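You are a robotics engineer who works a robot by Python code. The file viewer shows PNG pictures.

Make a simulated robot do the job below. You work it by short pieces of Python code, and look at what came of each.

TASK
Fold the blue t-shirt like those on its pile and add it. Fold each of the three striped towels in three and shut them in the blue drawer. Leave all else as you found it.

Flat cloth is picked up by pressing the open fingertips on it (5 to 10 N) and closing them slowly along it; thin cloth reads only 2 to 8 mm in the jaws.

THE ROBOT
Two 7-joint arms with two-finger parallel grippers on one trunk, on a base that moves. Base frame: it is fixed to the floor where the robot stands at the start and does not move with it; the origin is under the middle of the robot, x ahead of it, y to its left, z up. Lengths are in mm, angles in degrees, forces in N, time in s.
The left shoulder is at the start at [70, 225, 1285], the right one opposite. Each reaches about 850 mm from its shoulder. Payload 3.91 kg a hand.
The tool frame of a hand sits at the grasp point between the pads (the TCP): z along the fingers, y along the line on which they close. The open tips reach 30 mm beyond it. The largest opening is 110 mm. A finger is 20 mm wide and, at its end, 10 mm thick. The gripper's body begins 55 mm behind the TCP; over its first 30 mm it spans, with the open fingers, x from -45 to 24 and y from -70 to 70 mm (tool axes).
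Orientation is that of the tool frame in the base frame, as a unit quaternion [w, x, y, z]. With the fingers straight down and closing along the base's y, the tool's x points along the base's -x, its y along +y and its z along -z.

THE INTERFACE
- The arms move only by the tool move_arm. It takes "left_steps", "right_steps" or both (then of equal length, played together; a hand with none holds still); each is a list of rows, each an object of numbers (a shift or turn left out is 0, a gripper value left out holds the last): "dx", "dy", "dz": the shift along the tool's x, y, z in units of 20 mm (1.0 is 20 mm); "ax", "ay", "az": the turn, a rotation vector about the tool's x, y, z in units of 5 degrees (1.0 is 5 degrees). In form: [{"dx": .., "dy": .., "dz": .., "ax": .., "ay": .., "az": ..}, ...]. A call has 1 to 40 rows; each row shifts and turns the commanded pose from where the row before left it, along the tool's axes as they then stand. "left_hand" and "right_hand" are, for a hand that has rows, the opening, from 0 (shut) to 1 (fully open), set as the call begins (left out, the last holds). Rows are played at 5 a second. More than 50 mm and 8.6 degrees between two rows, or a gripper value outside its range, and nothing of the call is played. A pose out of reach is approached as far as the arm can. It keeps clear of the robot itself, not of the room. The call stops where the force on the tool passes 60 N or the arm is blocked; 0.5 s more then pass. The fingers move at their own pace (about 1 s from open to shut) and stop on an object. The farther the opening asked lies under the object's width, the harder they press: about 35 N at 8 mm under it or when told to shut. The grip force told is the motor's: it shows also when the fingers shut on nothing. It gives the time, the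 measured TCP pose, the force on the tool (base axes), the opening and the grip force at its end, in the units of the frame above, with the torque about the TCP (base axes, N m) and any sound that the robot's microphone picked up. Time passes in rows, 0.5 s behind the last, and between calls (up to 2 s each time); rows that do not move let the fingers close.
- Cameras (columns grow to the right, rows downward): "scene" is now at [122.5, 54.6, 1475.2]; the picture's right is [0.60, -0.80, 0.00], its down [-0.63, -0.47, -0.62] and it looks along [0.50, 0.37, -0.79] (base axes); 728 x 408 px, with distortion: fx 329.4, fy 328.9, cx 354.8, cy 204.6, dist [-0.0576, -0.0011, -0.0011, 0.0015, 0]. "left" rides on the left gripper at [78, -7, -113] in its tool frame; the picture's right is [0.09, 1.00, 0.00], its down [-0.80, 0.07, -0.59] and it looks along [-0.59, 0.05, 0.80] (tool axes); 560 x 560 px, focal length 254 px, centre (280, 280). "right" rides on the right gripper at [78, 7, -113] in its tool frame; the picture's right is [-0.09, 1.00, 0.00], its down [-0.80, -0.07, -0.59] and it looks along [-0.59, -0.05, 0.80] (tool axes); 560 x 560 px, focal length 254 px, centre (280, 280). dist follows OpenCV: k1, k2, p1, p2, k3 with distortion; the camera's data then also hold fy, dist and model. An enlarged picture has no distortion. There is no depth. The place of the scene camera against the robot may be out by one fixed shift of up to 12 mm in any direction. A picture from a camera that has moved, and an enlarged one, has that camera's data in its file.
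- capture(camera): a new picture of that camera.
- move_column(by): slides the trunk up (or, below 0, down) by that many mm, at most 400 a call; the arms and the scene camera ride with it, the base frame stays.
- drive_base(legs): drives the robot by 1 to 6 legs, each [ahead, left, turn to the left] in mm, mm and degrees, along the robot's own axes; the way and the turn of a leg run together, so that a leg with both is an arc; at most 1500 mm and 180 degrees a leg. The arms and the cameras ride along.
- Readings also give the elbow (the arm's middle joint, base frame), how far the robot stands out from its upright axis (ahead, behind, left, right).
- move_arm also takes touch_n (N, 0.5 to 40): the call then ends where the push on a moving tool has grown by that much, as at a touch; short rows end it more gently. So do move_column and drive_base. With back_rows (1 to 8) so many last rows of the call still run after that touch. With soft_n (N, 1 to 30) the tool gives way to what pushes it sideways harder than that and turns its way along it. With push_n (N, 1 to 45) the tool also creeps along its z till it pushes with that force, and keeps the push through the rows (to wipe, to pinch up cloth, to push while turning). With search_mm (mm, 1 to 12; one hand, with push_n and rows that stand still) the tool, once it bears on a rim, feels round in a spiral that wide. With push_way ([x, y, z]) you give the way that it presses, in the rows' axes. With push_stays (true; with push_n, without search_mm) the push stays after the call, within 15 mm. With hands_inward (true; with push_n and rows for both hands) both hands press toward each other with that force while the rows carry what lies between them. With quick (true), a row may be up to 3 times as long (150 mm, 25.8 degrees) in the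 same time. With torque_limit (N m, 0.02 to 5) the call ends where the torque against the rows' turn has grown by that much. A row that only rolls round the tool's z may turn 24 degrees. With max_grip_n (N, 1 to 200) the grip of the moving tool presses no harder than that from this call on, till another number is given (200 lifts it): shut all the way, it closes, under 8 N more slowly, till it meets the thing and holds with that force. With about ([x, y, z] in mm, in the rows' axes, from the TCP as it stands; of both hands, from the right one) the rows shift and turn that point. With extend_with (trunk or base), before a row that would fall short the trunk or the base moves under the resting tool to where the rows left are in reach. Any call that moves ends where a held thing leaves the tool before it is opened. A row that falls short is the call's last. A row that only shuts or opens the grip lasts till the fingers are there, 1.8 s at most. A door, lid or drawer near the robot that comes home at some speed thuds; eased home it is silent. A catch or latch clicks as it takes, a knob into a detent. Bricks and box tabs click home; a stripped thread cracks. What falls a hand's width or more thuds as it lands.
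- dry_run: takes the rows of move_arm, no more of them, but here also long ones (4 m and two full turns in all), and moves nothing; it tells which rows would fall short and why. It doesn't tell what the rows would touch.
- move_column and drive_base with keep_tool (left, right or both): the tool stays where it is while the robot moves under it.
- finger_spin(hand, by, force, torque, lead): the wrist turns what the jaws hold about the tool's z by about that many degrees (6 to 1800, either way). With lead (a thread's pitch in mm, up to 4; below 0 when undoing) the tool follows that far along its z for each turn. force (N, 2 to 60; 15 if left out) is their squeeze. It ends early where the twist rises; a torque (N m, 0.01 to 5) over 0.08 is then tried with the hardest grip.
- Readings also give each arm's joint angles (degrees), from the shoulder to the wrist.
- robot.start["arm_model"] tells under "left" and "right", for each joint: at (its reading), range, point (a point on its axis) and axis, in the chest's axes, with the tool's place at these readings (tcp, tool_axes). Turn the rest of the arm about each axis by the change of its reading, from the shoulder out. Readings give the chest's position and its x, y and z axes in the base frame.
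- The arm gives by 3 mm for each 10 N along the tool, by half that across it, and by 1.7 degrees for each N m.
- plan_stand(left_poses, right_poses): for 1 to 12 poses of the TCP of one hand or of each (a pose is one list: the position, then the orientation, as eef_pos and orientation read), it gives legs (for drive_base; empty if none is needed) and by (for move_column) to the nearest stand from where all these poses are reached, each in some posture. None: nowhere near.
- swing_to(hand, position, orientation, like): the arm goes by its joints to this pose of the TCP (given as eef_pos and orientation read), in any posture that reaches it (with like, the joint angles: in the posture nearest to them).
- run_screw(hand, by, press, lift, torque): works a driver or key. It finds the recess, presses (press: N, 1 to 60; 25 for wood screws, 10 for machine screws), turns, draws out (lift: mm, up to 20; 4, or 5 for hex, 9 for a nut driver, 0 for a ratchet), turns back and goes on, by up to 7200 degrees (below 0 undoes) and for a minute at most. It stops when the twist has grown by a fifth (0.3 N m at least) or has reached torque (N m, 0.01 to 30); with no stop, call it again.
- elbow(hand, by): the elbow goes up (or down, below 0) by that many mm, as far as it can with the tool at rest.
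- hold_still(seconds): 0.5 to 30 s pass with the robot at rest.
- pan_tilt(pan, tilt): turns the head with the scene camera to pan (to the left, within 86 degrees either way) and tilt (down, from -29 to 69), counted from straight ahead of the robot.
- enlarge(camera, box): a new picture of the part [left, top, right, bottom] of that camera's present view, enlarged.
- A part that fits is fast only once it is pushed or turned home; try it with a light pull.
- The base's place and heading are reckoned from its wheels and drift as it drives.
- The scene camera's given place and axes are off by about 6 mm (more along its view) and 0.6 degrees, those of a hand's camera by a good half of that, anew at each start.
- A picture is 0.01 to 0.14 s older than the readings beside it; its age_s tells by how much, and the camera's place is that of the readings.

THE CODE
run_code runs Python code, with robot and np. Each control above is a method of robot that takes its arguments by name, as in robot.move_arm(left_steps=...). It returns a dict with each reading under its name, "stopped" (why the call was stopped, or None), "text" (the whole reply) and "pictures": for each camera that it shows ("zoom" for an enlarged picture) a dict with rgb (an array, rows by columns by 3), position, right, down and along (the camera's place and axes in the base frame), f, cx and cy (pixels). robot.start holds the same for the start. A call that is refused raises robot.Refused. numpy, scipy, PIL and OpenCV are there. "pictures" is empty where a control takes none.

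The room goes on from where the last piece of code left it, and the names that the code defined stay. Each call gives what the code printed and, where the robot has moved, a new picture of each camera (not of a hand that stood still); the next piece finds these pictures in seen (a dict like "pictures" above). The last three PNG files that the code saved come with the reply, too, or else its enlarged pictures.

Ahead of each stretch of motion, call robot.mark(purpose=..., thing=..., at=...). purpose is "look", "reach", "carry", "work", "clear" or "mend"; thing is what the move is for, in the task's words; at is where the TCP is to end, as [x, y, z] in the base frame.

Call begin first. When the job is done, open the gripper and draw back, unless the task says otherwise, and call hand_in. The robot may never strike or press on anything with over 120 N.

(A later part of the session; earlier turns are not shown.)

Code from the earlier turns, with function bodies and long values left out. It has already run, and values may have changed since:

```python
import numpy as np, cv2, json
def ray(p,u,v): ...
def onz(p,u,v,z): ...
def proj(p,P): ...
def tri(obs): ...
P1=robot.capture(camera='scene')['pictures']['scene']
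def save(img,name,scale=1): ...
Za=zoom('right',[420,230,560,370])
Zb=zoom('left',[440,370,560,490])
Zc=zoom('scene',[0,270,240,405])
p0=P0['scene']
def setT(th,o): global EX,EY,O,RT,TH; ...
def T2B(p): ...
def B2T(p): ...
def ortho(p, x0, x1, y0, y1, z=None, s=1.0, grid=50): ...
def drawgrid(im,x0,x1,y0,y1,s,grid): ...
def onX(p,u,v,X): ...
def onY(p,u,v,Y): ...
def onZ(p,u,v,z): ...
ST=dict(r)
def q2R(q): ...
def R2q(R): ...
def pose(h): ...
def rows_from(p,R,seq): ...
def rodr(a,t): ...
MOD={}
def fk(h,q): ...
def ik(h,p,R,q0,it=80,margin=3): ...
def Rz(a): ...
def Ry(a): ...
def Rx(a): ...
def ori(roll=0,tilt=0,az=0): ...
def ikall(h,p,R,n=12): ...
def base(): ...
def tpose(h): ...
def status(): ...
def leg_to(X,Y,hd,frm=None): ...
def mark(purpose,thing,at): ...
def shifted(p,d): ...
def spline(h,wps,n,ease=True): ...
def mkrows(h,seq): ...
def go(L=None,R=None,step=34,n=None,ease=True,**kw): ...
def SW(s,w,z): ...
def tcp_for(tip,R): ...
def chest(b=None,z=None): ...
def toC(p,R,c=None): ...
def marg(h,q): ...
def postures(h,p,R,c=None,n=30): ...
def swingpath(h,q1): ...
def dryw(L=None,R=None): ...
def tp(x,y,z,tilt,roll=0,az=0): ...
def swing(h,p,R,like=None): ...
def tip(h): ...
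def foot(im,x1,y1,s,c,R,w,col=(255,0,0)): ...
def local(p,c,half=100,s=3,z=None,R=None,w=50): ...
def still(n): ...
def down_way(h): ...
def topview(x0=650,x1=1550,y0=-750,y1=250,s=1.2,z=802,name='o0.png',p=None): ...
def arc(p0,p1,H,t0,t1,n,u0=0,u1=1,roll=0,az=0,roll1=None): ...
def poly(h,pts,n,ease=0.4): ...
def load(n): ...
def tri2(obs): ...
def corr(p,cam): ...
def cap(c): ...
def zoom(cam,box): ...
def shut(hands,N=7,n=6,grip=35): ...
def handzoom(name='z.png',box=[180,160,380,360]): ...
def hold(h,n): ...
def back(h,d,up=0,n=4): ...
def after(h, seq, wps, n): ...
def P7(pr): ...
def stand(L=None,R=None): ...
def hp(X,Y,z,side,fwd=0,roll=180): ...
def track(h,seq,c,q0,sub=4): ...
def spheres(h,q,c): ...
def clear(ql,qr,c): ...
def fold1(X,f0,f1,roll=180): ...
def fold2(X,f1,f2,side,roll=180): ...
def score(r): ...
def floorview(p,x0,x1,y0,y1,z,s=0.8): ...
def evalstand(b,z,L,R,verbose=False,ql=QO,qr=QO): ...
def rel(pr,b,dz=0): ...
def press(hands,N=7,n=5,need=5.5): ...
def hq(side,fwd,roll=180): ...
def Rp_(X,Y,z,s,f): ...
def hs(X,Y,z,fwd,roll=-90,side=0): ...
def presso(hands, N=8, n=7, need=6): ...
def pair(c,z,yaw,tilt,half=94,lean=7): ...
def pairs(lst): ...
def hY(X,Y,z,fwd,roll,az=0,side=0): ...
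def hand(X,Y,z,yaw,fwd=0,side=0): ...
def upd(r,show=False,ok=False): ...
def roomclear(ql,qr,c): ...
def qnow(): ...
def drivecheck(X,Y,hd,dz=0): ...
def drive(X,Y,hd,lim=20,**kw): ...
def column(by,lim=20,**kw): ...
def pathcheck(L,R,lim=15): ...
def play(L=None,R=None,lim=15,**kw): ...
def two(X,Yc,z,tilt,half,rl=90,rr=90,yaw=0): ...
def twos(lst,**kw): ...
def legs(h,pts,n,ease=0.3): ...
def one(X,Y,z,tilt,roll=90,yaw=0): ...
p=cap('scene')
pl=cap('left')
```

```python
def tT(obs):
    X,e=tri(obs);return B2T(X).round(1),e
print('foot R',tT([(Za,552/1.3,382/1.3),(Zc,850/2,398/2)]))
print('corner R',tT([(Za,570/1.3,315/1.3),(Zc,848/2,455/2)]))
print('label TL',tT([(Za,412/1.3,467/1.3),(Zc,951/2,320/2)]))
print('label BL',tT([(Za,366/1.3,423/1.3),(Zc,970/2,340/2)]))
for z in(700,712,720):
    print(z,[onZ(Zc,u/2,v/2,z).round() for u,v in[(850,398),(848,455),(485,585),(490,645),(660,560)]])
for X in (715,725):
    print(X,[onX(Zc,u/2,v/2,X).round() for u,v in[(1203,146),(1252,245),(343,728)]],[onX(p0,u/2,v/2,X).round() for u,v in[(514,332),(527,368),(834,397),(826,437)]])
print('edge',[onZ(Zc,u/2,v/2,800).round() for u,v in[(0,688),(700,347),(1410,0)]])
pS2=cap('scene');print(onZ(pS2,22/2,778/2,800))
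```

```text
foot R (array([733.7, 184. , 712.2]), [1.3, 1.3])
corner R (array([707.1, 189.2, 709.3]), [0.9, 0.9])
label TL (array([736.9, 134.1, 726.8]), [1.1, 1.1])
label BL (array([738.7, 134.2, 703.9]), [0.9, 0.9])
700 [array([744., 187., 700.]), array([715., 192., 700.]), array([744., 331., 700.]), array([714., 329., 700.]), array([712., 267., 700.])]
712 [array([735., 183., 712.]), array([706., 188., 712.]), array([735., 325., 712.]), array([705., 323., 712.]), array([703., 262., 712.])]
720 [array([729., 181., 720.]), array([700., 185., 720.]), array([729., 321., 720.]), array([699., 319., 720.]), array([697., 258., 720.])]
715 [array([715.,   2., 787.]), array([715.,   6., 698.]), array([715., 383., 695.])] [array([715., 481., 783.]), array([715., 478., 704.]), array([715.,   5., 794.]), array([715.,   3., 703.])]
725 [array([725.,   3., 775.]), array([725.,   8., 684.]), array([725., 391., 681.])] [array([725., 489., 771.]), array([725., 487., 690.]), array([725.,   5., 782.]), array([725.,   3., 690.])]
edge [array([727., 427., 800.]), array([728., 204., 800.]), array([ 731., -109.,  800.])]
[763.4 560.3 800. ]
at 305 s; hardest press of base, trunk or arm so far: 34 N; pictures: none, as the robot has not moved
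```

```python
def hd_(X,Y,z,tilt,roll=270,spin=0):
    R=ori(roll,tilt)@Ry(spin);return (np.array([X,Y,z])-15*R[:,2],R)
ql,qr=qnow()
import itertools,time
t0=time.time();res=[]
for b in [(558,-212,0),(500,-212,20),(500,-212,35),(450,-212,20),(450,-212,35),(400,-212,20),(558,-212,35),(558,-212,50),(450,-160,30)]:
  for z in (1200,1300):
    for tilt,spin in((55,0),(55,25),(55,-25)):
        c=chest(b,z)
        seq=[rel(tpose('left'),base())]
        p_,R_=tpose('left');pp=Rz(b[2])@(p_-[558.6,-212.3,0])+[b[0],b[1],z-1388+100]
        seq=[(pp,Rz(b[2])@R_),hd_(620,260,780,tilt,270,spin)]+[hd_(X,260,711,tilt,270,spin) for X in(688,590,490,390,290)]
        a=track('left',seq,c,ql,3)
        print(b,z,tilt,spin,[round(e) for q,e in a[1:]],round(min(marg('left',q) for q,e in a[2:])),a[2][0].round(),a[-1][0].round())
print(time.time()-t0)
```

```text
(558, -212, 0) 1200 55 0 [141, 130, 123, 126, 93, 79] 3 [  39.   50. -144.   99.  -81. -112.  141.] [ -47.   19. -144.   10.  -52. -109.  162.]
(558, -212, 0) 1200 55 25 [75, 61, 56, 68, 68, 21] 3 [  40.   54. -144.  101.  -81. -112.  142.] [ -41.   18. -140.   18.  -42. -111.  148.]
(558, -212, 0) 1200 55 -25 [33, 8, 0, 0, 0, 41] 3 [-48.  74. -57.  73.  72.  34.   1.] [-54.  30. -16.   5.  -0. 110. -69.]
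(558, -212, 0) 1300 55 0 [0, 0, 0, 0, 6, 59] 3 [-34.  57. -68.  64.  68.   9.  -9.] [-50.  21.   6.   5.  -0.  93. -70.]
(558, -212, 0) 1300 55 25 [37, 22, 6, 3, 25, 48] 3 [  23.   35. -144.   69.  -81. -110.  156.] [ -43.   15. -144.    5.   21.  -88.   85.]
(558, -212, 0) 1300 55 -25 [0, 0, 0, 0, 37, 87] 3 [-32.  51. -56.  42.  63.  50.   3.] [-47.  29. -20.   5.   0.  99. -70.]
(500, -212, 20) 1200 55 0 [10, 0, 0, 0, 0, 3] 3 [ 11.  83. -92. 101.  42.   4. -23.] [-63.  46. -32.  43.  81.  56.  -1.]
(500, -212, 20) 1200 55 25 [11, 0, 0, 0, 3, 21] 3 [  15.   72. -103.  104.   65.  -28.  -38.] [-63.  37. -29.  48.  81.  38. -11.]
(500, -212, 20) 1200 55 -25 [1, 0, 0, 0, 0, 0] 3 [ 24.  82. -98.  86.  30.  37. -16.] [-54.  46. -18.  32.  60.  96.  -7.]
(500, -212, 20) 1300 55 0 [0, 0, 0, 0, 0, 0] 10 [ 10.  64. -94.  76.  46.   7. -19.] [-41.  32. -16.  17.  40.  84. -32.]
(500, -212, 20) 1300 55 25 [0, 0, 0, 0, 0, 0] 3 [  8.  56. -97.  79.  61. -23. -30.] [-43.  23. -16.  21.  67.  60. -18.]
(500, -212, 20) 1300 55 -25 [0, 0, 0, 0, 0, 18] 3 [ 14.  61. -92.  58.  37.  42. -11.] [-26.  41. -43.   5.  -0.  99. -64.]
(500, -212, 35) 1200 55 0 [0, 0, 0, 0, 0, 0] 3 [ 30.  74. -93.  99.  20.   5. -30.] [-37.  73. -75.  59.  81.  35.  -6.]
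(500, -212, 35) 1200 55 25 [0, 0, 0, 0, 0, 0] 3 [ 25.  65. -99. 103.  47. -25. -43.] [-53.  69. -59.  73.  81.  15. -22.]
(500, -212, 35) 1200 55 -25 [0, 0, 0, 0, 0, 0] 16 [ 37.  70. -91.  83.  -1.  38. -31.] [-36.  67. -53.  44.  68.  79.  -1.]
(500, -212, 35) 1300 55 0 [0, 0, 0, 0, 0, 0] 25 [ 23.  57. -93.  75.  26.  12. -29.] [-32.  48. -49.  30.  59.  64. -15.]
(500, -212, 35) 1300 55 25 [0, 0, 0, 0, 0, 0] 9 [  22.   50. -102.   78.   49.  -20.  -34.] [-35.  46. -62.  40.  75.  26. -15.]
(500, -212, 35) 1300 55 -25 [0, 0, 0, 0, 0, 0] 14 [ 30.  52. -92.  57.   7.  46. -30.] [-13.  49. -59.  16.  15.  92. -46.]
(450, -212, 20) 1200 55 0 [3, 0, 0, 0, 0, 0] 3 [ 20.  80. -93. 100.  35.   0. -23.] [-63.  60. -48.  59.  81.  37.  -8.]
(450, -212, 20) 1200 55 25 [2, 0, 0, 0, 0, 18] 3 [  23.   70. -103.  103.   58.  -32.  -36.] [-63.  54. -47.  69.  81.  15. -21.]
(450, -212, 20) 1200 55 -25 [0, 0, 0, 0, 0, 0] 6 [ 28.  79. -95.  85.  22.  35. -17.] [-53.  53. -32.  39.  76.  81.   7.]
(450, -212, 20) 1300 55 0 [0, 0, 0, 0, 0, 0] 14 [ 15.  62. -93.  75.  40.   5. -19.] [-41.  35. -33.  24.  64.  67. -11.]
(450, -212, 20) 1300 55 25 [0, 0, 0, 0, 0, 0] 3 [ 16.  54. -99.  78.  56. -27. -28.] [-42.  35. -55.  33.  81.  21.  -9.]
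(450, -212, 20) 1300 55 -25 [0, 0, 0, 0, 0, 0] 12 [ 20.  58. -92.  57.  30.  41. -13.] [-29.  42. -38.  14.  22.  93. -42.]
(450, -212, 35) 1200 55 0 [0, 0, 0, 0, 0, 0] 10 [ 34.  68. -92.  96.  16.   1. -29.] [-23.  80. -88.  73.  74.  31. -14.]
(450, -212, 35) 1200 55 25 [0, 0, 0, 0, 0, 0] 3 [  32.   60. -100.  100.   42.  -30.  -41.] [-36.  75. -77.  82.  81.   7. -27.]
(450, -212, 35) 1200 55 -25 [0, 0, 0, 0, 0, 0] 21 [ 40.  64. -90.  79.  -5.  35. -29.] [-22.  77. -74.  58.  63.  65.  -7.]
(450, -212, 35) 1300 55 0 [0, 0, 0, 0, 0, 0] 23 [ 27.  52. -92.  72.  22.   9. -29.] [-28.  57. -65.  45.  61.  47. -16.]
(450, -212, 35) 1300 55 25 [0, 0, 0, 0, 0, 0] 13 [  27.   45. -103.   75.   45.  -23.  -32.] [-31.  54. -68.  55.  71.  17. -22.]
(450, -212, 35) 1300 55 -25 [0, 0, 0, 0, 0, 0] 33 [ 34.  46. -92.  52.   3.  45. -30.] [-15.  57. -62.  35.  23.  80. -37.]
(400, -212, 20) 1200 55 0 [0, 0, 0, 0, 0, 0] 3 [ 27.  76. -94.  97.  28.  -2. -21.] [-54.  70. -62.  70.  81.  26. -12.]
(400, -212, 20) 1200 55 25 [0, 0, 0, 0, 0, 3] 3 [  27.   66. -100.  101.   50.  -35.  -34.] [-63.  61. -49.  82.  81.   8. -28.]
(400, -212, 20) 1200 55 -25 [0, 0, 0, 0, 0, 0] 3 [ 33.  74. -92.  82.  15.  33. -17.] [-46.  65. -58.  51.  81.  59.   6.]
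(400, -212, 20) 1300 55 0 [0, 0, 0, 0, 0, 0] 11 [ 21.  59. -93.  73.  34.   4. -19.] [-38.  46. -58.  37.  73.  41.  -6.]
(400, -212, 20) 1300 55 25 [0, 0, 0, 0, 0, 0] 3 [  23.   50. -102.   75.   51.  -30.  -25.] [-38.  45. -70.  49.  81.   6. -15.]
(400, -212, 20) 1300 55 -25 [0, 0, 0, 0, 0, 0] 24 [ 25.  54. -91.  54.  23.  41. -14.] [-31.  45. -43.  26.  44.  83. -20.]
(558, -212, 35) 1200 55 0 [1, 0, 0, 0, 0, 0] 4 [ 23.  80. -94. 101.  27.   9. -31.] [-52.  59. -44.  42.  80.  57.   0.]
(558, -212, 35) 1200 55 25 [4, 0, 0, 0, 0, 0] 3 [  23.   71. -105.  105.   54.  -21.  -43.] [-61.  59. -45.  60.  81.  27. -15.]
(558, -212, 35) 1200 55 -25 [0, 0, 0, 0, 0, 0] 18 [ 33.  76. -92.  85.   5.  41. -31.] [-40.  58. -35.  32.  55.  96. -10.]
(558, -212, 35) 1300 55 0 [0, 0, 0, 0, 0, 0] 14 [ 18.  62. -94.  77.  32.  15. -29.] [-30.  42. -31.  16.  36.  84. -36.]
(558, -212, 35) 1300 55 25 [0, 0, 0, 0, 0, 0] 11 [  15.   54. -100.   80.   54.  -15.  -36.] [-37.  33. -28.  22.  64.  60. -19.]
(558, -212, 35) 1300 55 -25 [0, 0, 0, 0, 0, 22] 3 [ 26.  57. -93.  60.  13.  48. -30.] [-11.  47. -63.   5.   0.  99. -63.]
(558, -212, 50) 1200 55 0 [0, 0, 0, 0, 0, 0] 20 [ 36.  67. -92.  96.   7.  10. -38.] [-15.  79. -81.  61.  64.  51. -13.]
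(558, -212, 50) 1200 55 25 [0, 0, 0, 0, 0, 0] 9 [ 29.  61. -97. 102.  35. -18. -47.] [-22.  78. -83.  72.  75.  21. -21.]
(558, -212, 50) 1200 55 -25 [0, 0, 0, 0, 0, 0] 33 [ 45.  59. -90.  77. -20.  40. -43.] [  9.  79. -82.  54. -12.  82. -66.]
(558, -212, 50) 1300 55 0 [0, 0, 0, 0, 0, 0] 32 [ 30.  51. -93.  73.  13.  18. -38.] [-15.  56. -60.  34.  39.  69. -31.]
(558, -212, 50) 1300 55 25 [0, 0, 0, 0, 0, 0] 21 [  25.   46. -100.   77.   40.  -11.  -42.] [-24.  53. -62.  42.  63.  39. -22.]
(558, -212, 50) 1300 55 -25 [0, 0, 0, 0, 0, 52] 3 [ 39.  42. -95.  50. -12.  50. -45.] [ 11.  42. -87.   5.  -0. 100. -59.]
(450, -160, 30) 1200 55 0 [0, 0, 0, 0, 0, 0] 3 [ 27.  71. -94. 104.  25.  -5. -31.] [-36.  75. -84.  76.  81.  26. -19.]
(450, -160, 30) 1200 55 25 [0, 0, 0, 0, 0, 0] 3 [  26.   59. -102.  104.   56.  -34.  -48.] [-59.  64. -54.  84.  81.  13. -34.]
(450, -160, 30) 1200 55 -25 [0, 0, 0, 0, 0, 0] 10 [ 34.  71. -91.  91.   5.  28. -27.] [-29.  75. -82.  64.  74.  54.  -9.]
(450, -160, 30) 1300 55 0 [0, 0, 0, 0, 0, 0] 16 [ 22.  55. -94.  80.  30.   2. -29.] [-36.  53. -65.  48.  68.  41. -17.]
(450, -160, 30) 1300 55 25 [0, 0, 0, 0, 0, 0] 6 [  20.   45. -101.   79.   54.  -28.  -38.] [-38.  47. -68.  54.  78.  14. -24.]
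(450, -160, 30) 1300 55 -25 [0, 0, 0, 0, 0, 0] 37 [ 28.  54. -92.  66.  12.  35. -27.] [-29.  54. -58.  40.  46.  73. -24.]
2.7549450397491455
at 305 s; hardest press of base, trunk or arm so far: 34 N; pictures: none, as the robot has not moved
```

```python
for b in [(480,-212,30),(480,-260,30),(450,-260,25),(480,-300,35),(450,-212,25),(450,-300,30)]:
  for z in (1280,1320):
    Ls,Rs=twos([(825,-198,870,10,130),(850,-198,802,-8,130),(850,-198,1000,0,130)],rl=270,rr=90)
    e=evalstand(b,z,Ls,Rs,ql=ql,qr=qr)
    c=chest(b,z);p_,R_=tpose('left');pp=Rz(b[2])@(p_-[558.6,-212.3,0])+[b[0],b[1],z-1388+100]
    seq=[(pp,Rz(b[2])@R_),hd_(620,260,780,55,270,-10)]+[hd_(X,260,711,55,270,-10) for X in(688,590,490,390,290)]
    a=track('left',seq,c,ql,3)
    print(b,z,e,[round(e) for q,e in a[1:]],round(min(marg('left',q) for q,e in a[2:])),a[-1][0].round())
print(MOD['left']['rg'],MOD['right']['rg'])
```

```text
(480, -212, 30) 1280 [0, 87, 4, 3, 151, -58, 486, 444, 244] [0, 0, 0, 0, 0, 0] 24 [-36.  49. -45.  32.  60.  71. -12.]
(480, -212, 30) 1320 [37, 16, 3, 3, 160, -36, 289, 458, 195] [0, 0, 0, 0, 0, 0] 17 [-27.  42. -41.  19.  37.  81. -31.]
(480, -260, 30) 1280 [0, 79, 4, 3, 160, -58, 458, 454, 244] [0, 0, 0, 0, 0, 0] 20 [-29.  48. -39.  22.  44.  82. -20.]
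(480, -260, 30) 1320 [0, 46, 4, 3, 160, -39, 435, 458, 244] [0, 0, 0, 0, 0, 4] 7 [-16.  44. -42.   9.  -0.  87. -60.]
(450, -260, 25) 1280 [0, 63, 4, 3, 160, -49, 411, 458, 244] [0, 0, 0, 0, 0, 0] 22 [-33.  46. -35.  24.  50.  79. -15.]
(450, -260, 25) 1320 [0, 37, 4, 3, 160, -27, 408, 458, 244] [0, 0, 0, 0, 0, 0] 9 [-22.  42. -35.  11.  11.  86. -51.]
(480, -300, 35) 1280 [0, 79, 4, 3, 159, -53, 422, 456, 244] [0, 0, 0, 0, 0, 0] 15 [-14.  51. -48.  17.  24.  85. -34.]
(480, -300, 35) 1320 [0, 46, 4, 3, 160, -40, 388, 458, 244] [0, 0, 0, 0, 0, 33] 3 [ -3.  46. -55.   5.  -0.  87. -57.]
(450, -212, 25) 1280 [0, 67, 4, 3, 160, -58, 469, 458, 244] [0, 0, 0, 0, 0, 0] 20 [-39.  48. -45.  33.  64.  66.  -8.]
(450, -212, 25) 1320 [0, 37, 4, 3, 160, -47, 467, 458, 244] [0, 0, 0, 0, 0, 0] 19 [-31.  40. -38.  21.  44.  78. -25.]
(450, -300, 30) 1280 [0, 63, 4, 3, 160, -47, 380, 458, 244] [0, 0, 0, 0, 0, 0] 18 [-21.  50. -42.  20.  35.  82. -24.]
(450, -300, 30) 1320 [0, 37, 4, 3, 160, -29, 373, 458, 244] [0, 0, 0, 0, 0, 78] 3 [ -3.  41. -51.   5.   1.  91. -56.]
[[ -66.  170.]
 [ -23.  147.]
 [-147.  147.]
 [   2.  144.]
 [ -84.   84.]
 [-115.  115.]
 [-172.  172.]] [[ -66.  170.]
 [ -23.  147.]
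 [-147.  147.]
 [   2.  144.]
 [ -84.   84.]
 [-115.  115.]
 [-172.  172.]]
at 305 s; hardest press of base, trunk or arm so far: 34 N; pictures: none, as the robot has not moved
```

```python
for b in [(430,-160,0),(400,-160,0),(400,-160,8),(400,-190,8),(380,-190,5),(420,-180,12),(360,-160,0)]:
  for z in (1300,1340):
    Ls,Rs=twos([(825,-198,870,10,130),(850,-198,802,-8,130),(850,-198,1000,0,130)],rl=270,rr=90)
    e=evalstand(b,z,Ls,Rs,ql=ql,qr=qr)
    out=[]
    for tilt,spin in((50,0),(50,-15),(55,-15)):
        c=chest(b,z);p_,R_=tpose('left');pp=Rz(b[2])@(p_-[558.6,-212.3,0])+[b[0],b[1],z-1388+100]
        seq=[(pp,Rz(b[2])@R_),hd_(620,260,780,tilt,270,spin)]+[hd_(X,260,711,tilt,270,spin) for X in(688,590,490,390,290)]
        a=track('left',seq,c,ql,3);out.append((round(max(e for q,e in a[1:])),round(min(marg('left',q) for q,e in a[2:]))))
    print(b,z,e,out,a[-1][0].round())
```

```text
(430, -160, 0) 1300 [0, 54, 4, 3, 160, -37, 509, 458, 244] [(0, 3), (0, 4), (0, 8)] [-46.  21.  -9.  12.  28.  93. -43.]
(430, -160, 0) 1340 [0, 34, 4, 3, 160, 0, 506, 458, 244] [(0, 5), (14, 3), (18, 3)] [-38.  22. -13.   5.  -0.  92. -69.]
(400, -160, 0) 1300 [0, 52, 4, 3, 160, -35, 522, 458, 244] [(0, 3), (0, 6), (0, 4)] [-48.  21. -13.  20.  47.  86. -26.]
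(400, -160, 0) 1340 [0, 32, 4, 3, 160, 2, 517, 458, 244] [(0, 7), (0, 11), (17, 3)] [-35.  22. -14.   5.  -0.  92. -68.]
(400, -160, 8) 1300 [0, 54, 4, 3, 160, -34, 521, 458, 244] [(0, 3), (0, 9), (0, 12)] [-46.  29. -29.  26.  62.  75. -13.]
(400, -160, 8) 1340 [0, 34, 4, 3, 160, -3, 517, 458, 244] [(0, 14), (0, 19), (0, 14)] [-38.  26. -23.  16.  34.  84. -38.]
(400, -190, 8) 1300 [0, 54, 4, 3, 160, -35, 489, 458, 244] [(0, 3), (0, 14), (0, 12)] [-44.  30. -23.  22.  52.  81. -19.]
(400, -190, 8) 1340 [0, 33, 4, 3, 160, 2, 487, 458, 244] [(0, 14), (0, 15), (0, 8)] [-34.  29. -21.  10.  10.  88. -57.]
(380, -190, 5) 1300 [0, 52, 4, 3, 160, -32, 492, 458, 244] [(0, 3), (0, 12), (0, 11)] [-45.  29. -22.  23.  55.  80. -16.]
(380, -190, 5) 1340 [0, 32, 4, 3, 160, 6, 495, 458, 244] [(0, 13), (0, 16), (0, 10)] [-36.  27. -18.  12.  19.  87. -48.]
(420, -180, 12) 1300 [0, 53, 4, 3, 160, -36, 493, 458, 244] [(0, 3), (0, 16), (0, 14)] [-44.  32. -27.  24.  54.  80. -18.]
(420, -180, 12) 1340 [0, 33, 4, 3, 160, -6, 491, 458, 244] [(0, 16), (0, 16), (0, 10)] [-34.  30. -24.  12.  19.  87. -50.]
(360, -160, 0) 1300 [0, 47, 4, 3, 160, -28, 522, 458, 244] [(0, 3), (0, 6), (0, 7)] [-48.  24. -24.  25.  64.  75. -11.]
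(360, -160, 0) 1340 [0, 28, 4, 3, 160, 8, 522, 458, 244] [(0, 10), (0, 16), (0, 14)] [-40.  22. -16.  16.  35.  83. -36.]
at 305 s; hardest press of base, trunk or arm so far: 34 N; pictures: none, as the robot has not moved
```

```python
for b,z in [((420,-180,12),1340),((480,-212,30),1320),((558,-212,0),1388)]:
    Ls,Rs=twos([(825,-198,870,10,130),(850,-198,802,-8,130),(850,-198,900,0,130),(830,-198,990,0,130),(830,-198,990,20,130)],rl=270,rr=90)
    print(b,z,evalstand(b,z,Ls,Rs,True,ql=ql,qr=qr))
print(fk('left',ql)[2].round(), fk('left',ql)[0].round())
```

```text
[ 52.  22. -79.  93. -79. -42.  50.] 0 [-13.  -8.  18. 115. -76. -93. -21.] 0 [160.  -6. 521. 520. 375.]
[ 57.   5. -85.  54. -78. -23.  33.] 0 [   0.   -8.   19.   90.  -54. -101.  -42.] 0 [160.  -1. 521. 458. 362.]
[ 71.  16. -92.  83. -80. -17.  54.] 0 [  -4.  -16.   19.  113.  -46. -109.  -55.] 0 [160. -27. 521. 474. 306.]
[  89.   18. -100.   98.  -80.   -2.   68.] 0 [ -14.    3.   -2.  131.    6. -112.  -81.] 26 [167.  37. 497. 494. 267.]
[  92.   23. -106.  115.  -71.  -24.   79.] 0 [-23.  11.  -5. 140.   2. -97. -70.] 5 [160.  44. 449. 538. 337.]
(420, -180, 12) 1340 [0, 26, 4, 3, 160, -27, 449, 458, 267]
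[  1. -12. -24.  97. -75. -99. -22.] 0 [-26.  58.  -9. 136. -79. -56.  63.] 0 [160. -30. 289. 520. 366.]
[ 14. -15. -25.  68. -51. -99. -40.] 0 [ -5.  58. -25. 111. -80. -34.  55.] 0 [160. -36. 322. 458. 333.]
[   5.  -19.  -24.   92.  -47. -111.  -49.] 0 [  7.  75. -34. 133. -81. -28.  76.] 0 [160. -40. 299. 474. 255.]
[   8.   -3.  -44.  112.    8. -112.  -83.] 35 [ 106.   81. -120.  141.  -81.   -4.   89.] 26 [164. -20. 312. 471. 192.]
[   7.    6.  -50.  122.    9. -103.  -78.] 15 [ 101.   61. -125.  141.  -81.  -24.  111.] 71 [121.  -9. 393. 420. 129.]
(480, -212, 30) 1320 [35, 71, 3, 3, 121, -40, 289, 420, 129]
[  3.  47. -50. 120. -60. -65.  30.] 0 [-10.  35. -39. 119. -55. -75.  13.] 0 [160.  14. 310. 520. 375.]
[ 14.  31. -48.  90. -81. -52.  32.] 0 [ -7.   5. -12.  89. -80. -85.   2.] 0 [160.  33. 451. 458. 365.]
[ 43.  46. -79. 116. -80. -39.  64.] 0 [ -22.   -8.   -4.  116.  -64. -100.  -26.] 0 [160. -32. 470. 474. 294.]
[  75.   47. -101.  133.  -81.  -22.   86.] 0 [ -29.  -10.  -11.  134.  -40. -112.  -47.] 0 [160. -50. 470. 494. 208.]
[  79.   38. -116.  141.  -81.  -50.  105.] 3 [-26.  26. -23. 141. -53. -90.  -2.] 0 [158. -33. 346. 470. 179.]
(558, -212, 0) 1388 [3, 0, 3, 3, 158, -50, 310, 458, 179]
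[[  67.  152.    1.]
 [  67.  222.    1.]
 [  70.  290.  -59.]
 [  89.  436. -209.]
 [ 250.  206. -263.]
 [ 223.  147. -300.]
 [ 233.  147. -354.]] [ 258.  147. -487.]
at 305 s; hardest press of base, trunk or arm so far: 34 N; pictures: none, as the robot has not moved
```

```python
mark('reach','blue drawer',[640,20,850])
drive(400,-175,10)
column(-45)
upd(robot.pan_tilt(pan=45,tilt=62),True)
p=cap('scene');save(p['rgb'],'s.png',2)
```

```text
drive clearance (wall, back, shelf) [308.  524.1 377.7]
t 306.6 base(T) [ 398.7 -177.    10.1] chest z 1388.4 head [0.1, 52.0]
  left [630.4  11.8 899.5] z [0.18, 0.03, -0.98] x [-0.17, 0.99, -0.0] w 18.8 gf 0.0 F [1.1 1.4 1.4] q [2, 48, -52, 121, -58, -65, 29] elb [ 413.  267. 1178.]
  right [ 674.6 -243.5  899.2] z [0.17, 0.03, -0.99] x [0.18, -0.98, 0.0] w 18.8 gf 0.1 F [-1.9 -1.4  0.6] q [-9, 35, -41, 119, -54, -75, 14] elb [ 513. -554. 1137.]
column clearance [354.2 668.9 517. ]
t 307.8 base(T) [ 398.8 -176.9   10.1] chest z 1343.7 head [0.1, 52.0]
  left [630.9  11.3 854.6] z [0.18, 0.03, -0.98] x [-0.17, 0.99, -0.0] w 18.8 gf 0.0 F [3.1 0.3 1.6] q [2, 48, -52, 121, -58, -65, 28] elb [ 413.  267. 1133.]
  right [ 675.1 -243.4  854.2] z [0.17, 0.03, -0.99] x [0.18, -0.98, 0.0] w 18.8 gf 0.1 F [-0.4  0.4  0.6] q [-9, 35, -41, 119, -54, -75, 14] elb [ 513. -554. 1092.]
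t 309.4 base(T) [ 398.8 -176.9   10.1] chest z 1343.7 head [45.0, 62.1]
  left [630.9  11.4 854.5] z [0.17, 0.03, -0.98] x [-0.17, 0.99, 0.0] w 18.8 gf 0.1 F [3.  0.2 1.5] q [2, 48, -52, 121, -57, -65, 28] elb [ 413.  267. 1133.]
  right [ 675.4 -243.5  853.9] z [0.17, 0.03, -0.99] x [0.18, -0.98, 0.0] w 18.8 gf 0.0 F [-0.3  0.2  0.7] q [-9, 35, -41, 119, -54, -75, 14] elb [ 513. -554. 1092.]
at 309 s; hardest press of base, trunk or arm so far: 34 N; pictures: scene, right, left, s.png
```

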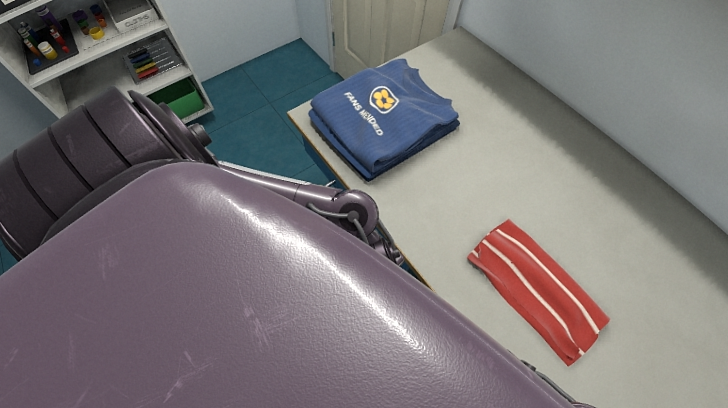

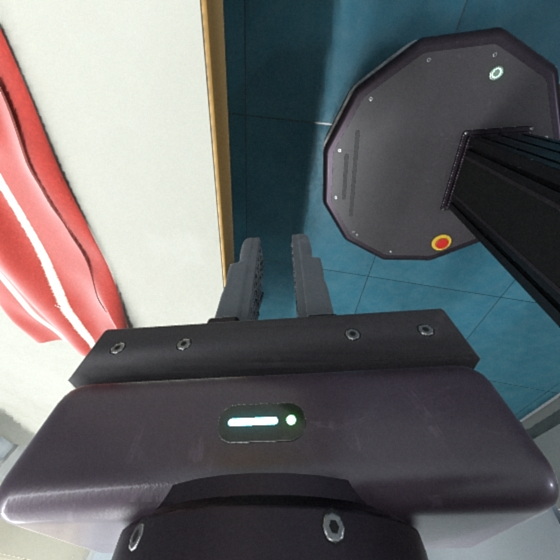

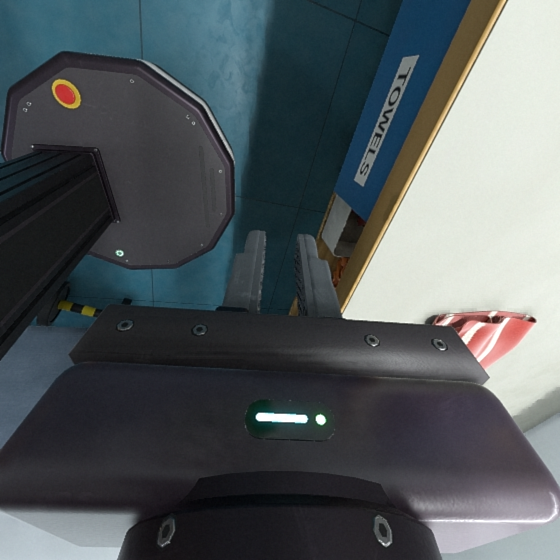

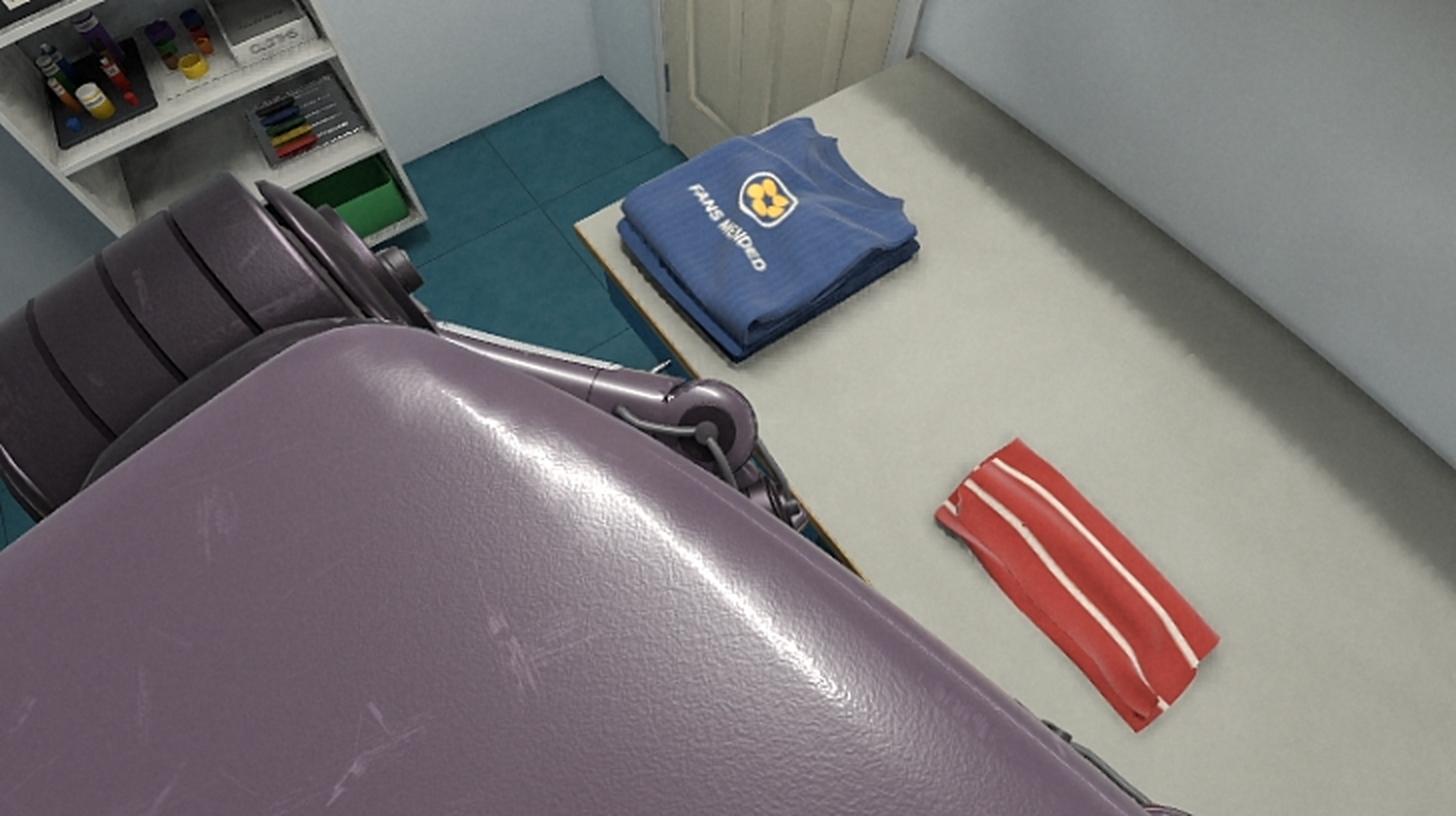

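```python
pl=cap('left');zl=zoom('left',[320,0,500,220]);save(zl['rgb'],'z.png',1.5)
print([onZ(pl,u,v,800).round(1) for u,v in[(505,0),(440,130),(345,308)]])
print(onZ(pl,417,55,726.8),onZ(pl,403,57,703.9))
pr=cap('right');print([onZ(pr,u,v,800).round(1) for u,v in[(202,0),(213,140),(222,280)]])
```

```text
[array([721.6, 154.8, 800. ]), array([724.1,  97.2, 800. ]), array([724.4, -55.2, 800. ])]
[730.6 141.3 726.8] [732.4 142.3 703.9]
[array([ 729.8, -353.5,  800. ]), array([ 729.1, -295.9,  800. ]), array([ 729.7, -188.4,  800. ])]
at 309 s; hardest press of base, trunk or arm so far: 34 N; pictures: z.png
```

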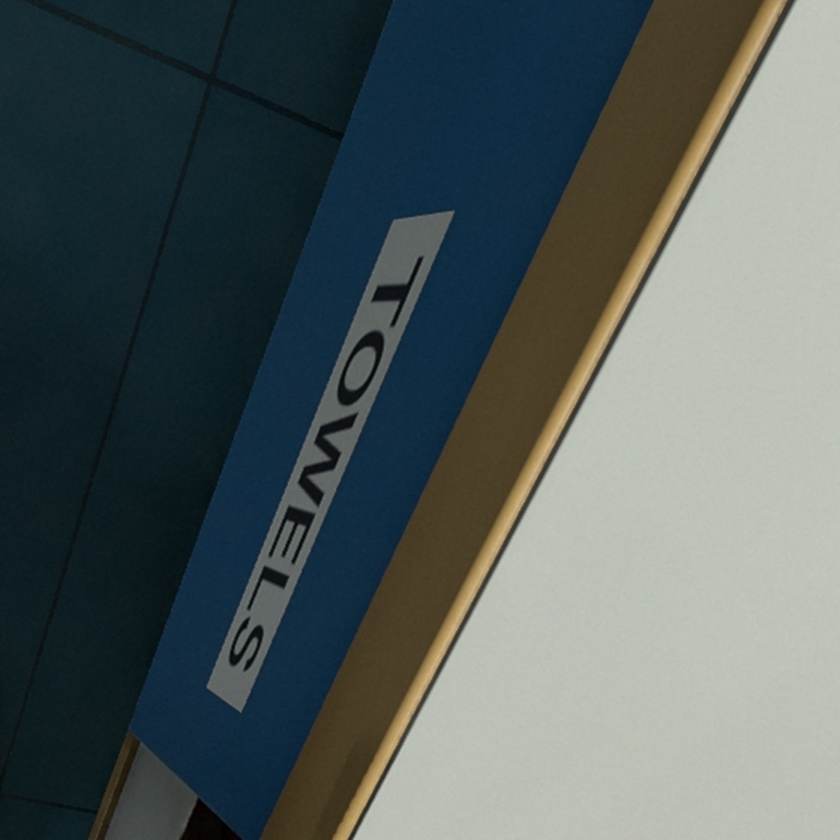

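```python
def hb(X,Y,z,tilt=58,spin=-12,d=17):
    R=ori(270,tilt)@Ry(spin);return (np.array([X,Y,z])-d*R[:,2],R)
G=hb(697,263,711);print(G[1].round(2))
pre=(G[0]-55*G[1][:,2],G[1])
mark('reach','blue drawer',pre[0])
go([hb(625,150,795,35,-6),pre],lg=0.31)
zl=zoom('left',[180,130,400,350]);save(zl['rgb'],'z.png',1.5)
```

```text
[[ 0.2  0.5  0.8]
 [ 1.  -0.  -0.2]
 [-0.1  0.8 -0.5]]
t 311.6 base(T) [ 398.8 -176.9   10.1] chest z 1343.7 head [45.0, 62.1]
  left [637.3 279.1 748.5] z [0.83, -0.21, -0.52] x [0.18, 0.98, -0.11] w 33.8 gf 0.0 F [ 3.4 -0.6  1.9] q [-5, 60, -75, 65, 44, 23, -15] elb [ 379.  297. 1176.]
  right [ 675.2 -242.8  854. ] z [0.17, 0.03, -0.99] x [0.18, -0.98, 0.0] w 18.8 gf 0.0 F [-0.6  0.2  0.5] q [-9, 35, -41, 119, -54, -75, 14] elb [ 513. -554. 1093.]
at 312 s; hardest press of base, trunk or arm so far: 34 N; pictures: scene, left, z.png
```

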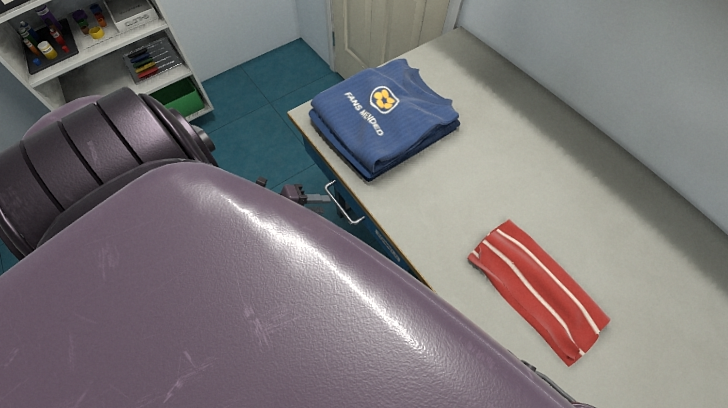

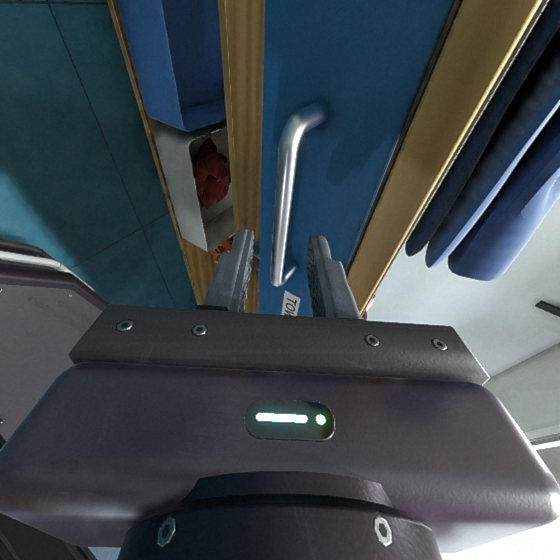

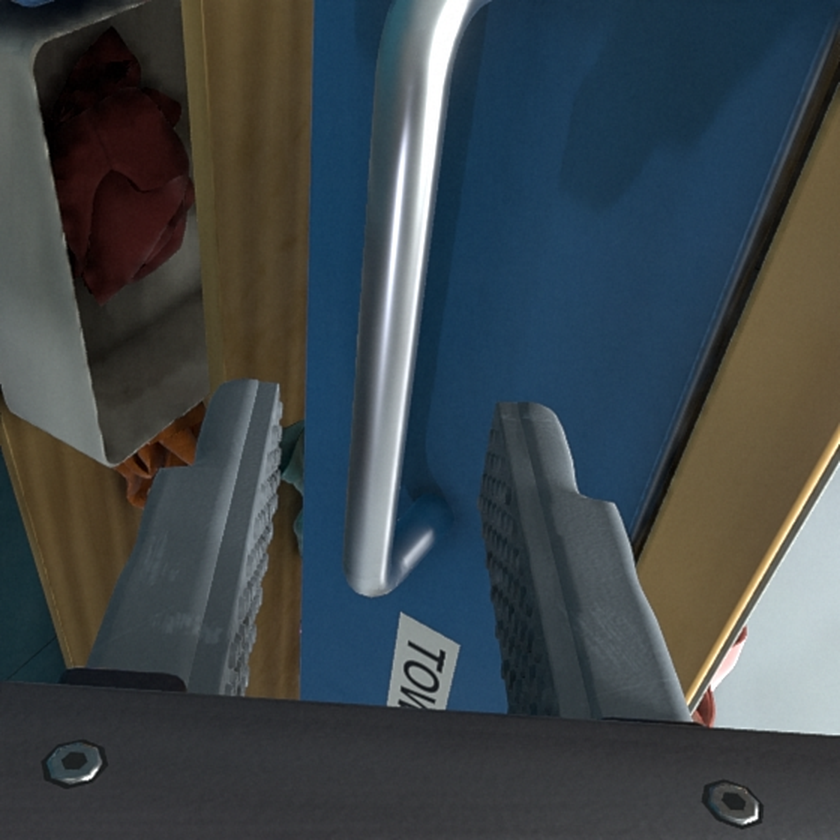

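```python
pl=cap('left');zs=zoom('scene',[300,160,400,240]);save(zs['rgb'],'z.png',1.5)
print(B2T(zs['position']),zs['rgb'].shape)
print('bar in left', [onZ(pl,u,v,711).round(1) for u,v in[(294,130),(284,200),(277,280),(313,114),(293,265)]])
print(proj(pl,T2B(np.array([[697,330,711],[697,263,711],[697,197,711]]))).round(1))
print(proj(zs,T2B(np.array([[697,330,711],[697,263,711],[697,197,711]])))*1.5)
```

```text
[ 485.7 -111.  1519.9] (409, 728, 3)
bar in left [array([702.1, 325.7, 711. ]), array([698.8, 280.2, 711. ]), array([701.7, 189.3, 711. ]), array([724.9, 329.7, 711. ]), array([733.9, 184.7, 711. ])]
[[290.4 123.9]
 [280.7 220.8]
 [274.9 277.6]]
[[370.9 209.5]
 [470.4 339.2]
 [574.  474.2]]
at 312 s; hardest press of base, trunk or arm so far: 34 N; pictures: z.png
```

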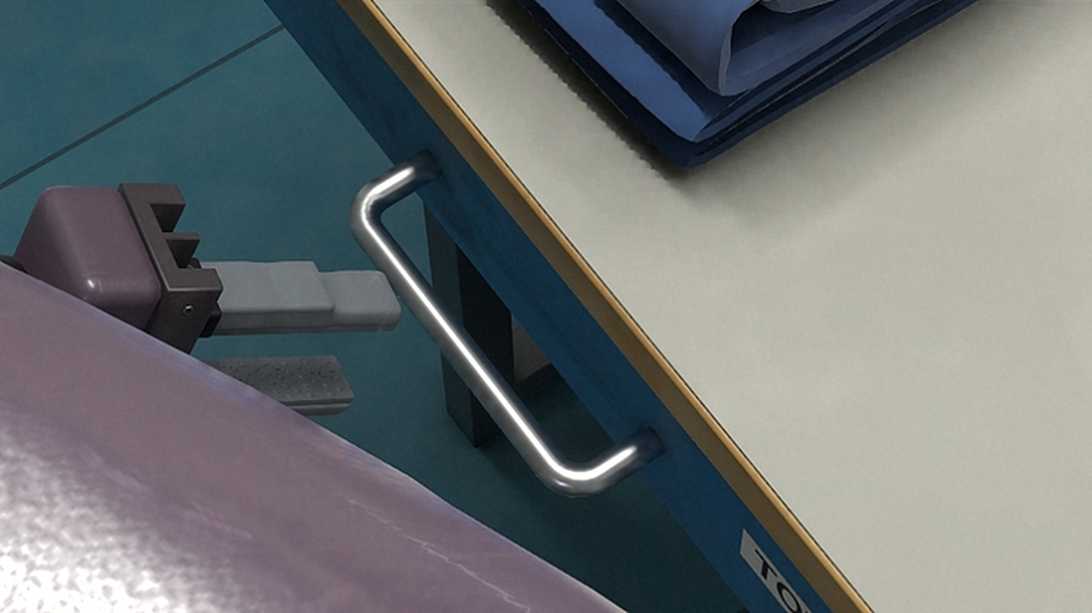

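```python
G=hb(699,262,711)
mark('reach','blue drawer',G[0])
go([G],n=5,touch_n=10,show=False)
upd(robot.move_arm(left_steps=still(3),left_hand=0,max_grip_n=50),True)
zl=zoom('left',[180,130,400,350]);save(zl['rgb'],'z.png',1.2)
```

```text
t 315.5 base(T) [ 398.8 -176.9   10.1] chest z 1343.7 head [45.0, 62.1]
  left [685.1 264.9 720. ] z [0.83, -0.2, -0.52] x [0.17, 0.98, -0.11] w 11.7 gf 34.8 F [1.8 0.6 1.8] q [1, 52, -74, 56, 38, 24, -16] elb [ 401.  275. 1143.]
  right [ 675.2 -243.   854. ] z [0.17, 0.03, -0.99] x [0.18, -0.98, 0.0] w 18.8 gf 0.0 F [-0.6  0.1  0.5] q [-9, 35, -41, 119, -54, -75, 14] elb [ 513. -554. 1092.]
at 316 s; hardest press of base, trunk or arm so far: 34 N; pictures: scene, left, z.png
```

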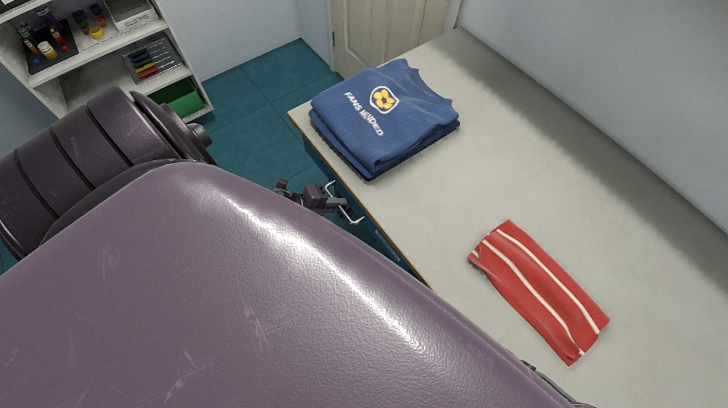

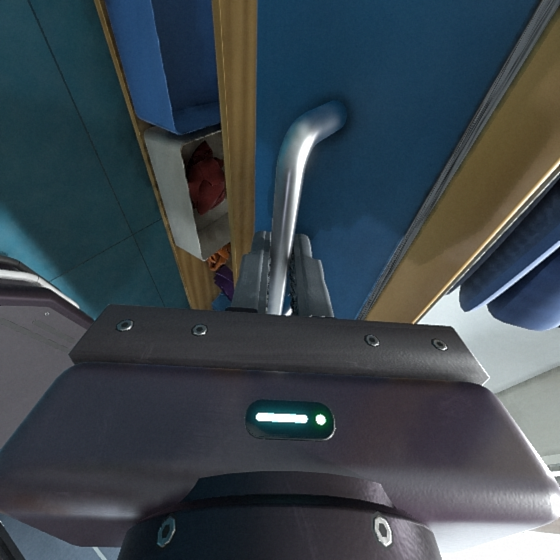

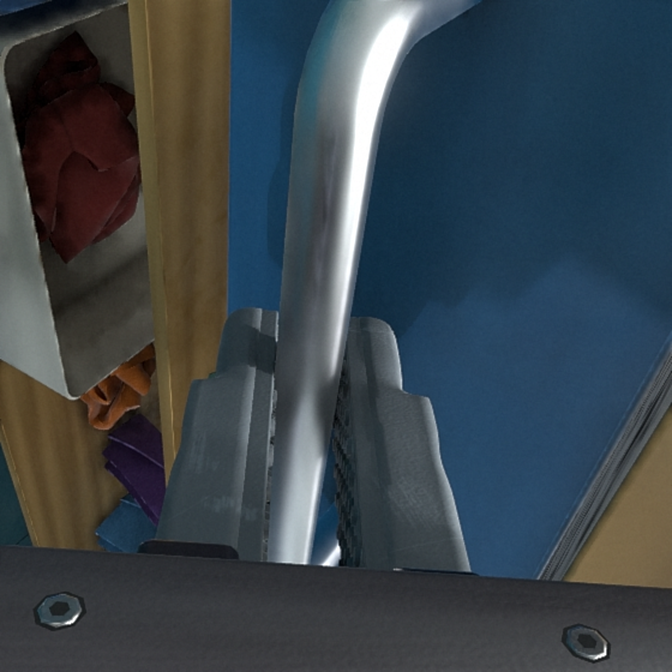

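```python
p0_,R0_=tpose('left');dv=np.array([-1,-0.01,0])
mark('work','blue drawer',p0_+dv*240)
play([(p0_+dv*s,R0_) for s in(4,9,14,19,24)],touch_n=25,show=True)
if np.linalg.norm(ST['left_wrist_force'])<20:
    p1_,R1_=tpose('left')
    go([(p1_+dv*215,R1_)],n=14,soft_n=8)
p=cap('scene');save(p['rgb'],'s.png',2)
```

```text
t 316.9 base(T) [ 398.8 -176.9   10.1] chest z 1343.7 head [45.0, 62.1]
  left [661.9 264.5 720. ] z [0.83, -0.2, -0.52] x [0.17, 0.98, -0.12] w 11.7 gf 35.3 F [ 5.4 -1.6  5.4] q [-2, 52, -74, 57, 41, 24, -16] elb [ 390.  276. 1145.]
  right [ 675.2 -243.1  854. ] z [0.17, 0.03, -0.99] x [0.18, -0.98, 0.0] w 18.8 gf 0.1 F [-0.6  0.1  0.5] q [-9, 35, -41, 119, -54, -75, 14] elb [ 513. -554. 1092.]
t 320.1 base(T) [ 398.8 -176.9   10.1] chest z 1343.7 head [45.0, 62.1]
  left [445.4 262.1 720. ] z [0.83, -0.21, -0.51] x [0.17, 0.98, -0.12] w 11.7 gf 34.4 F [ 5.3 -4.8  2.8] q [-28, 42, -61, 38, 64, 43, -8] elb [ 299.  222. 1132.]
  right [ 675.  -243.4  854. ] z [0.17, 0.03, -0.99] x [0.18, -0.98, 0.0] w 18.8 gf 0.0 F [-0.6  0.2  0.5] q [-9, 35, -41, 119, -54, -75, 14] elb [ 513. -554. 1092.]
at 320 s; hardest press of base, trunk or arm so far: 34 N; pictures: scene, left, s.png
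```

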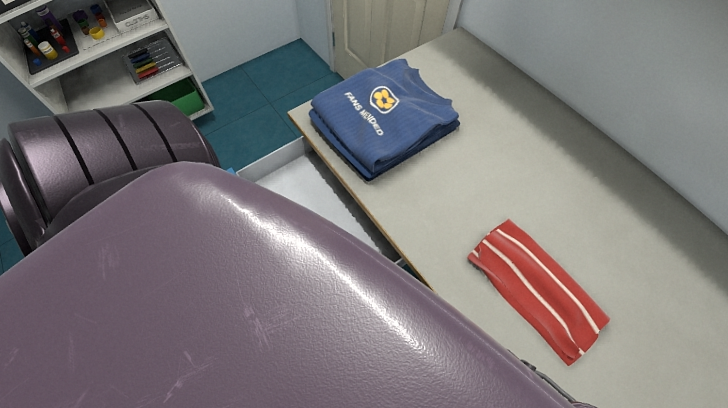

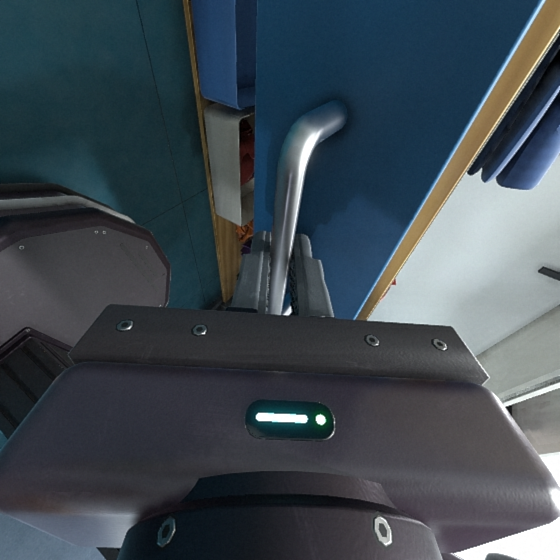

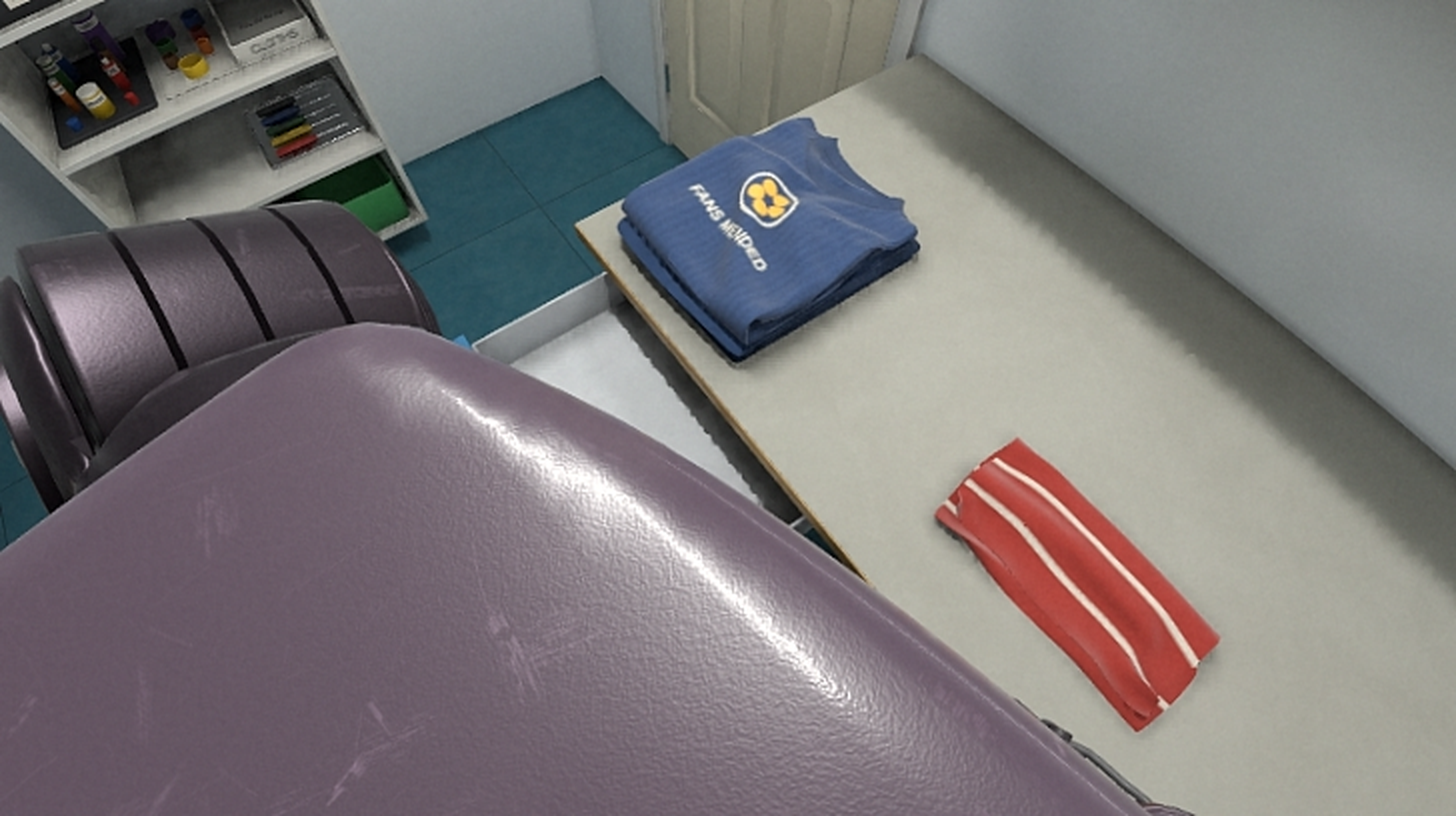

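```python
zs=zoom('scene',[225,110,425,290]);save(zs['rgb'],'z.png',2)
p1_,R1_=tpose('left')
seq=[(p1_+dv*s,R1_) for s in np.arange(10,171,10)]
dryw(seq)
```

```text
DRY: every row is in reach
at 320 s; hardest press of base, trunk or arm so far: 34 N; pictures: scene, z.png
```

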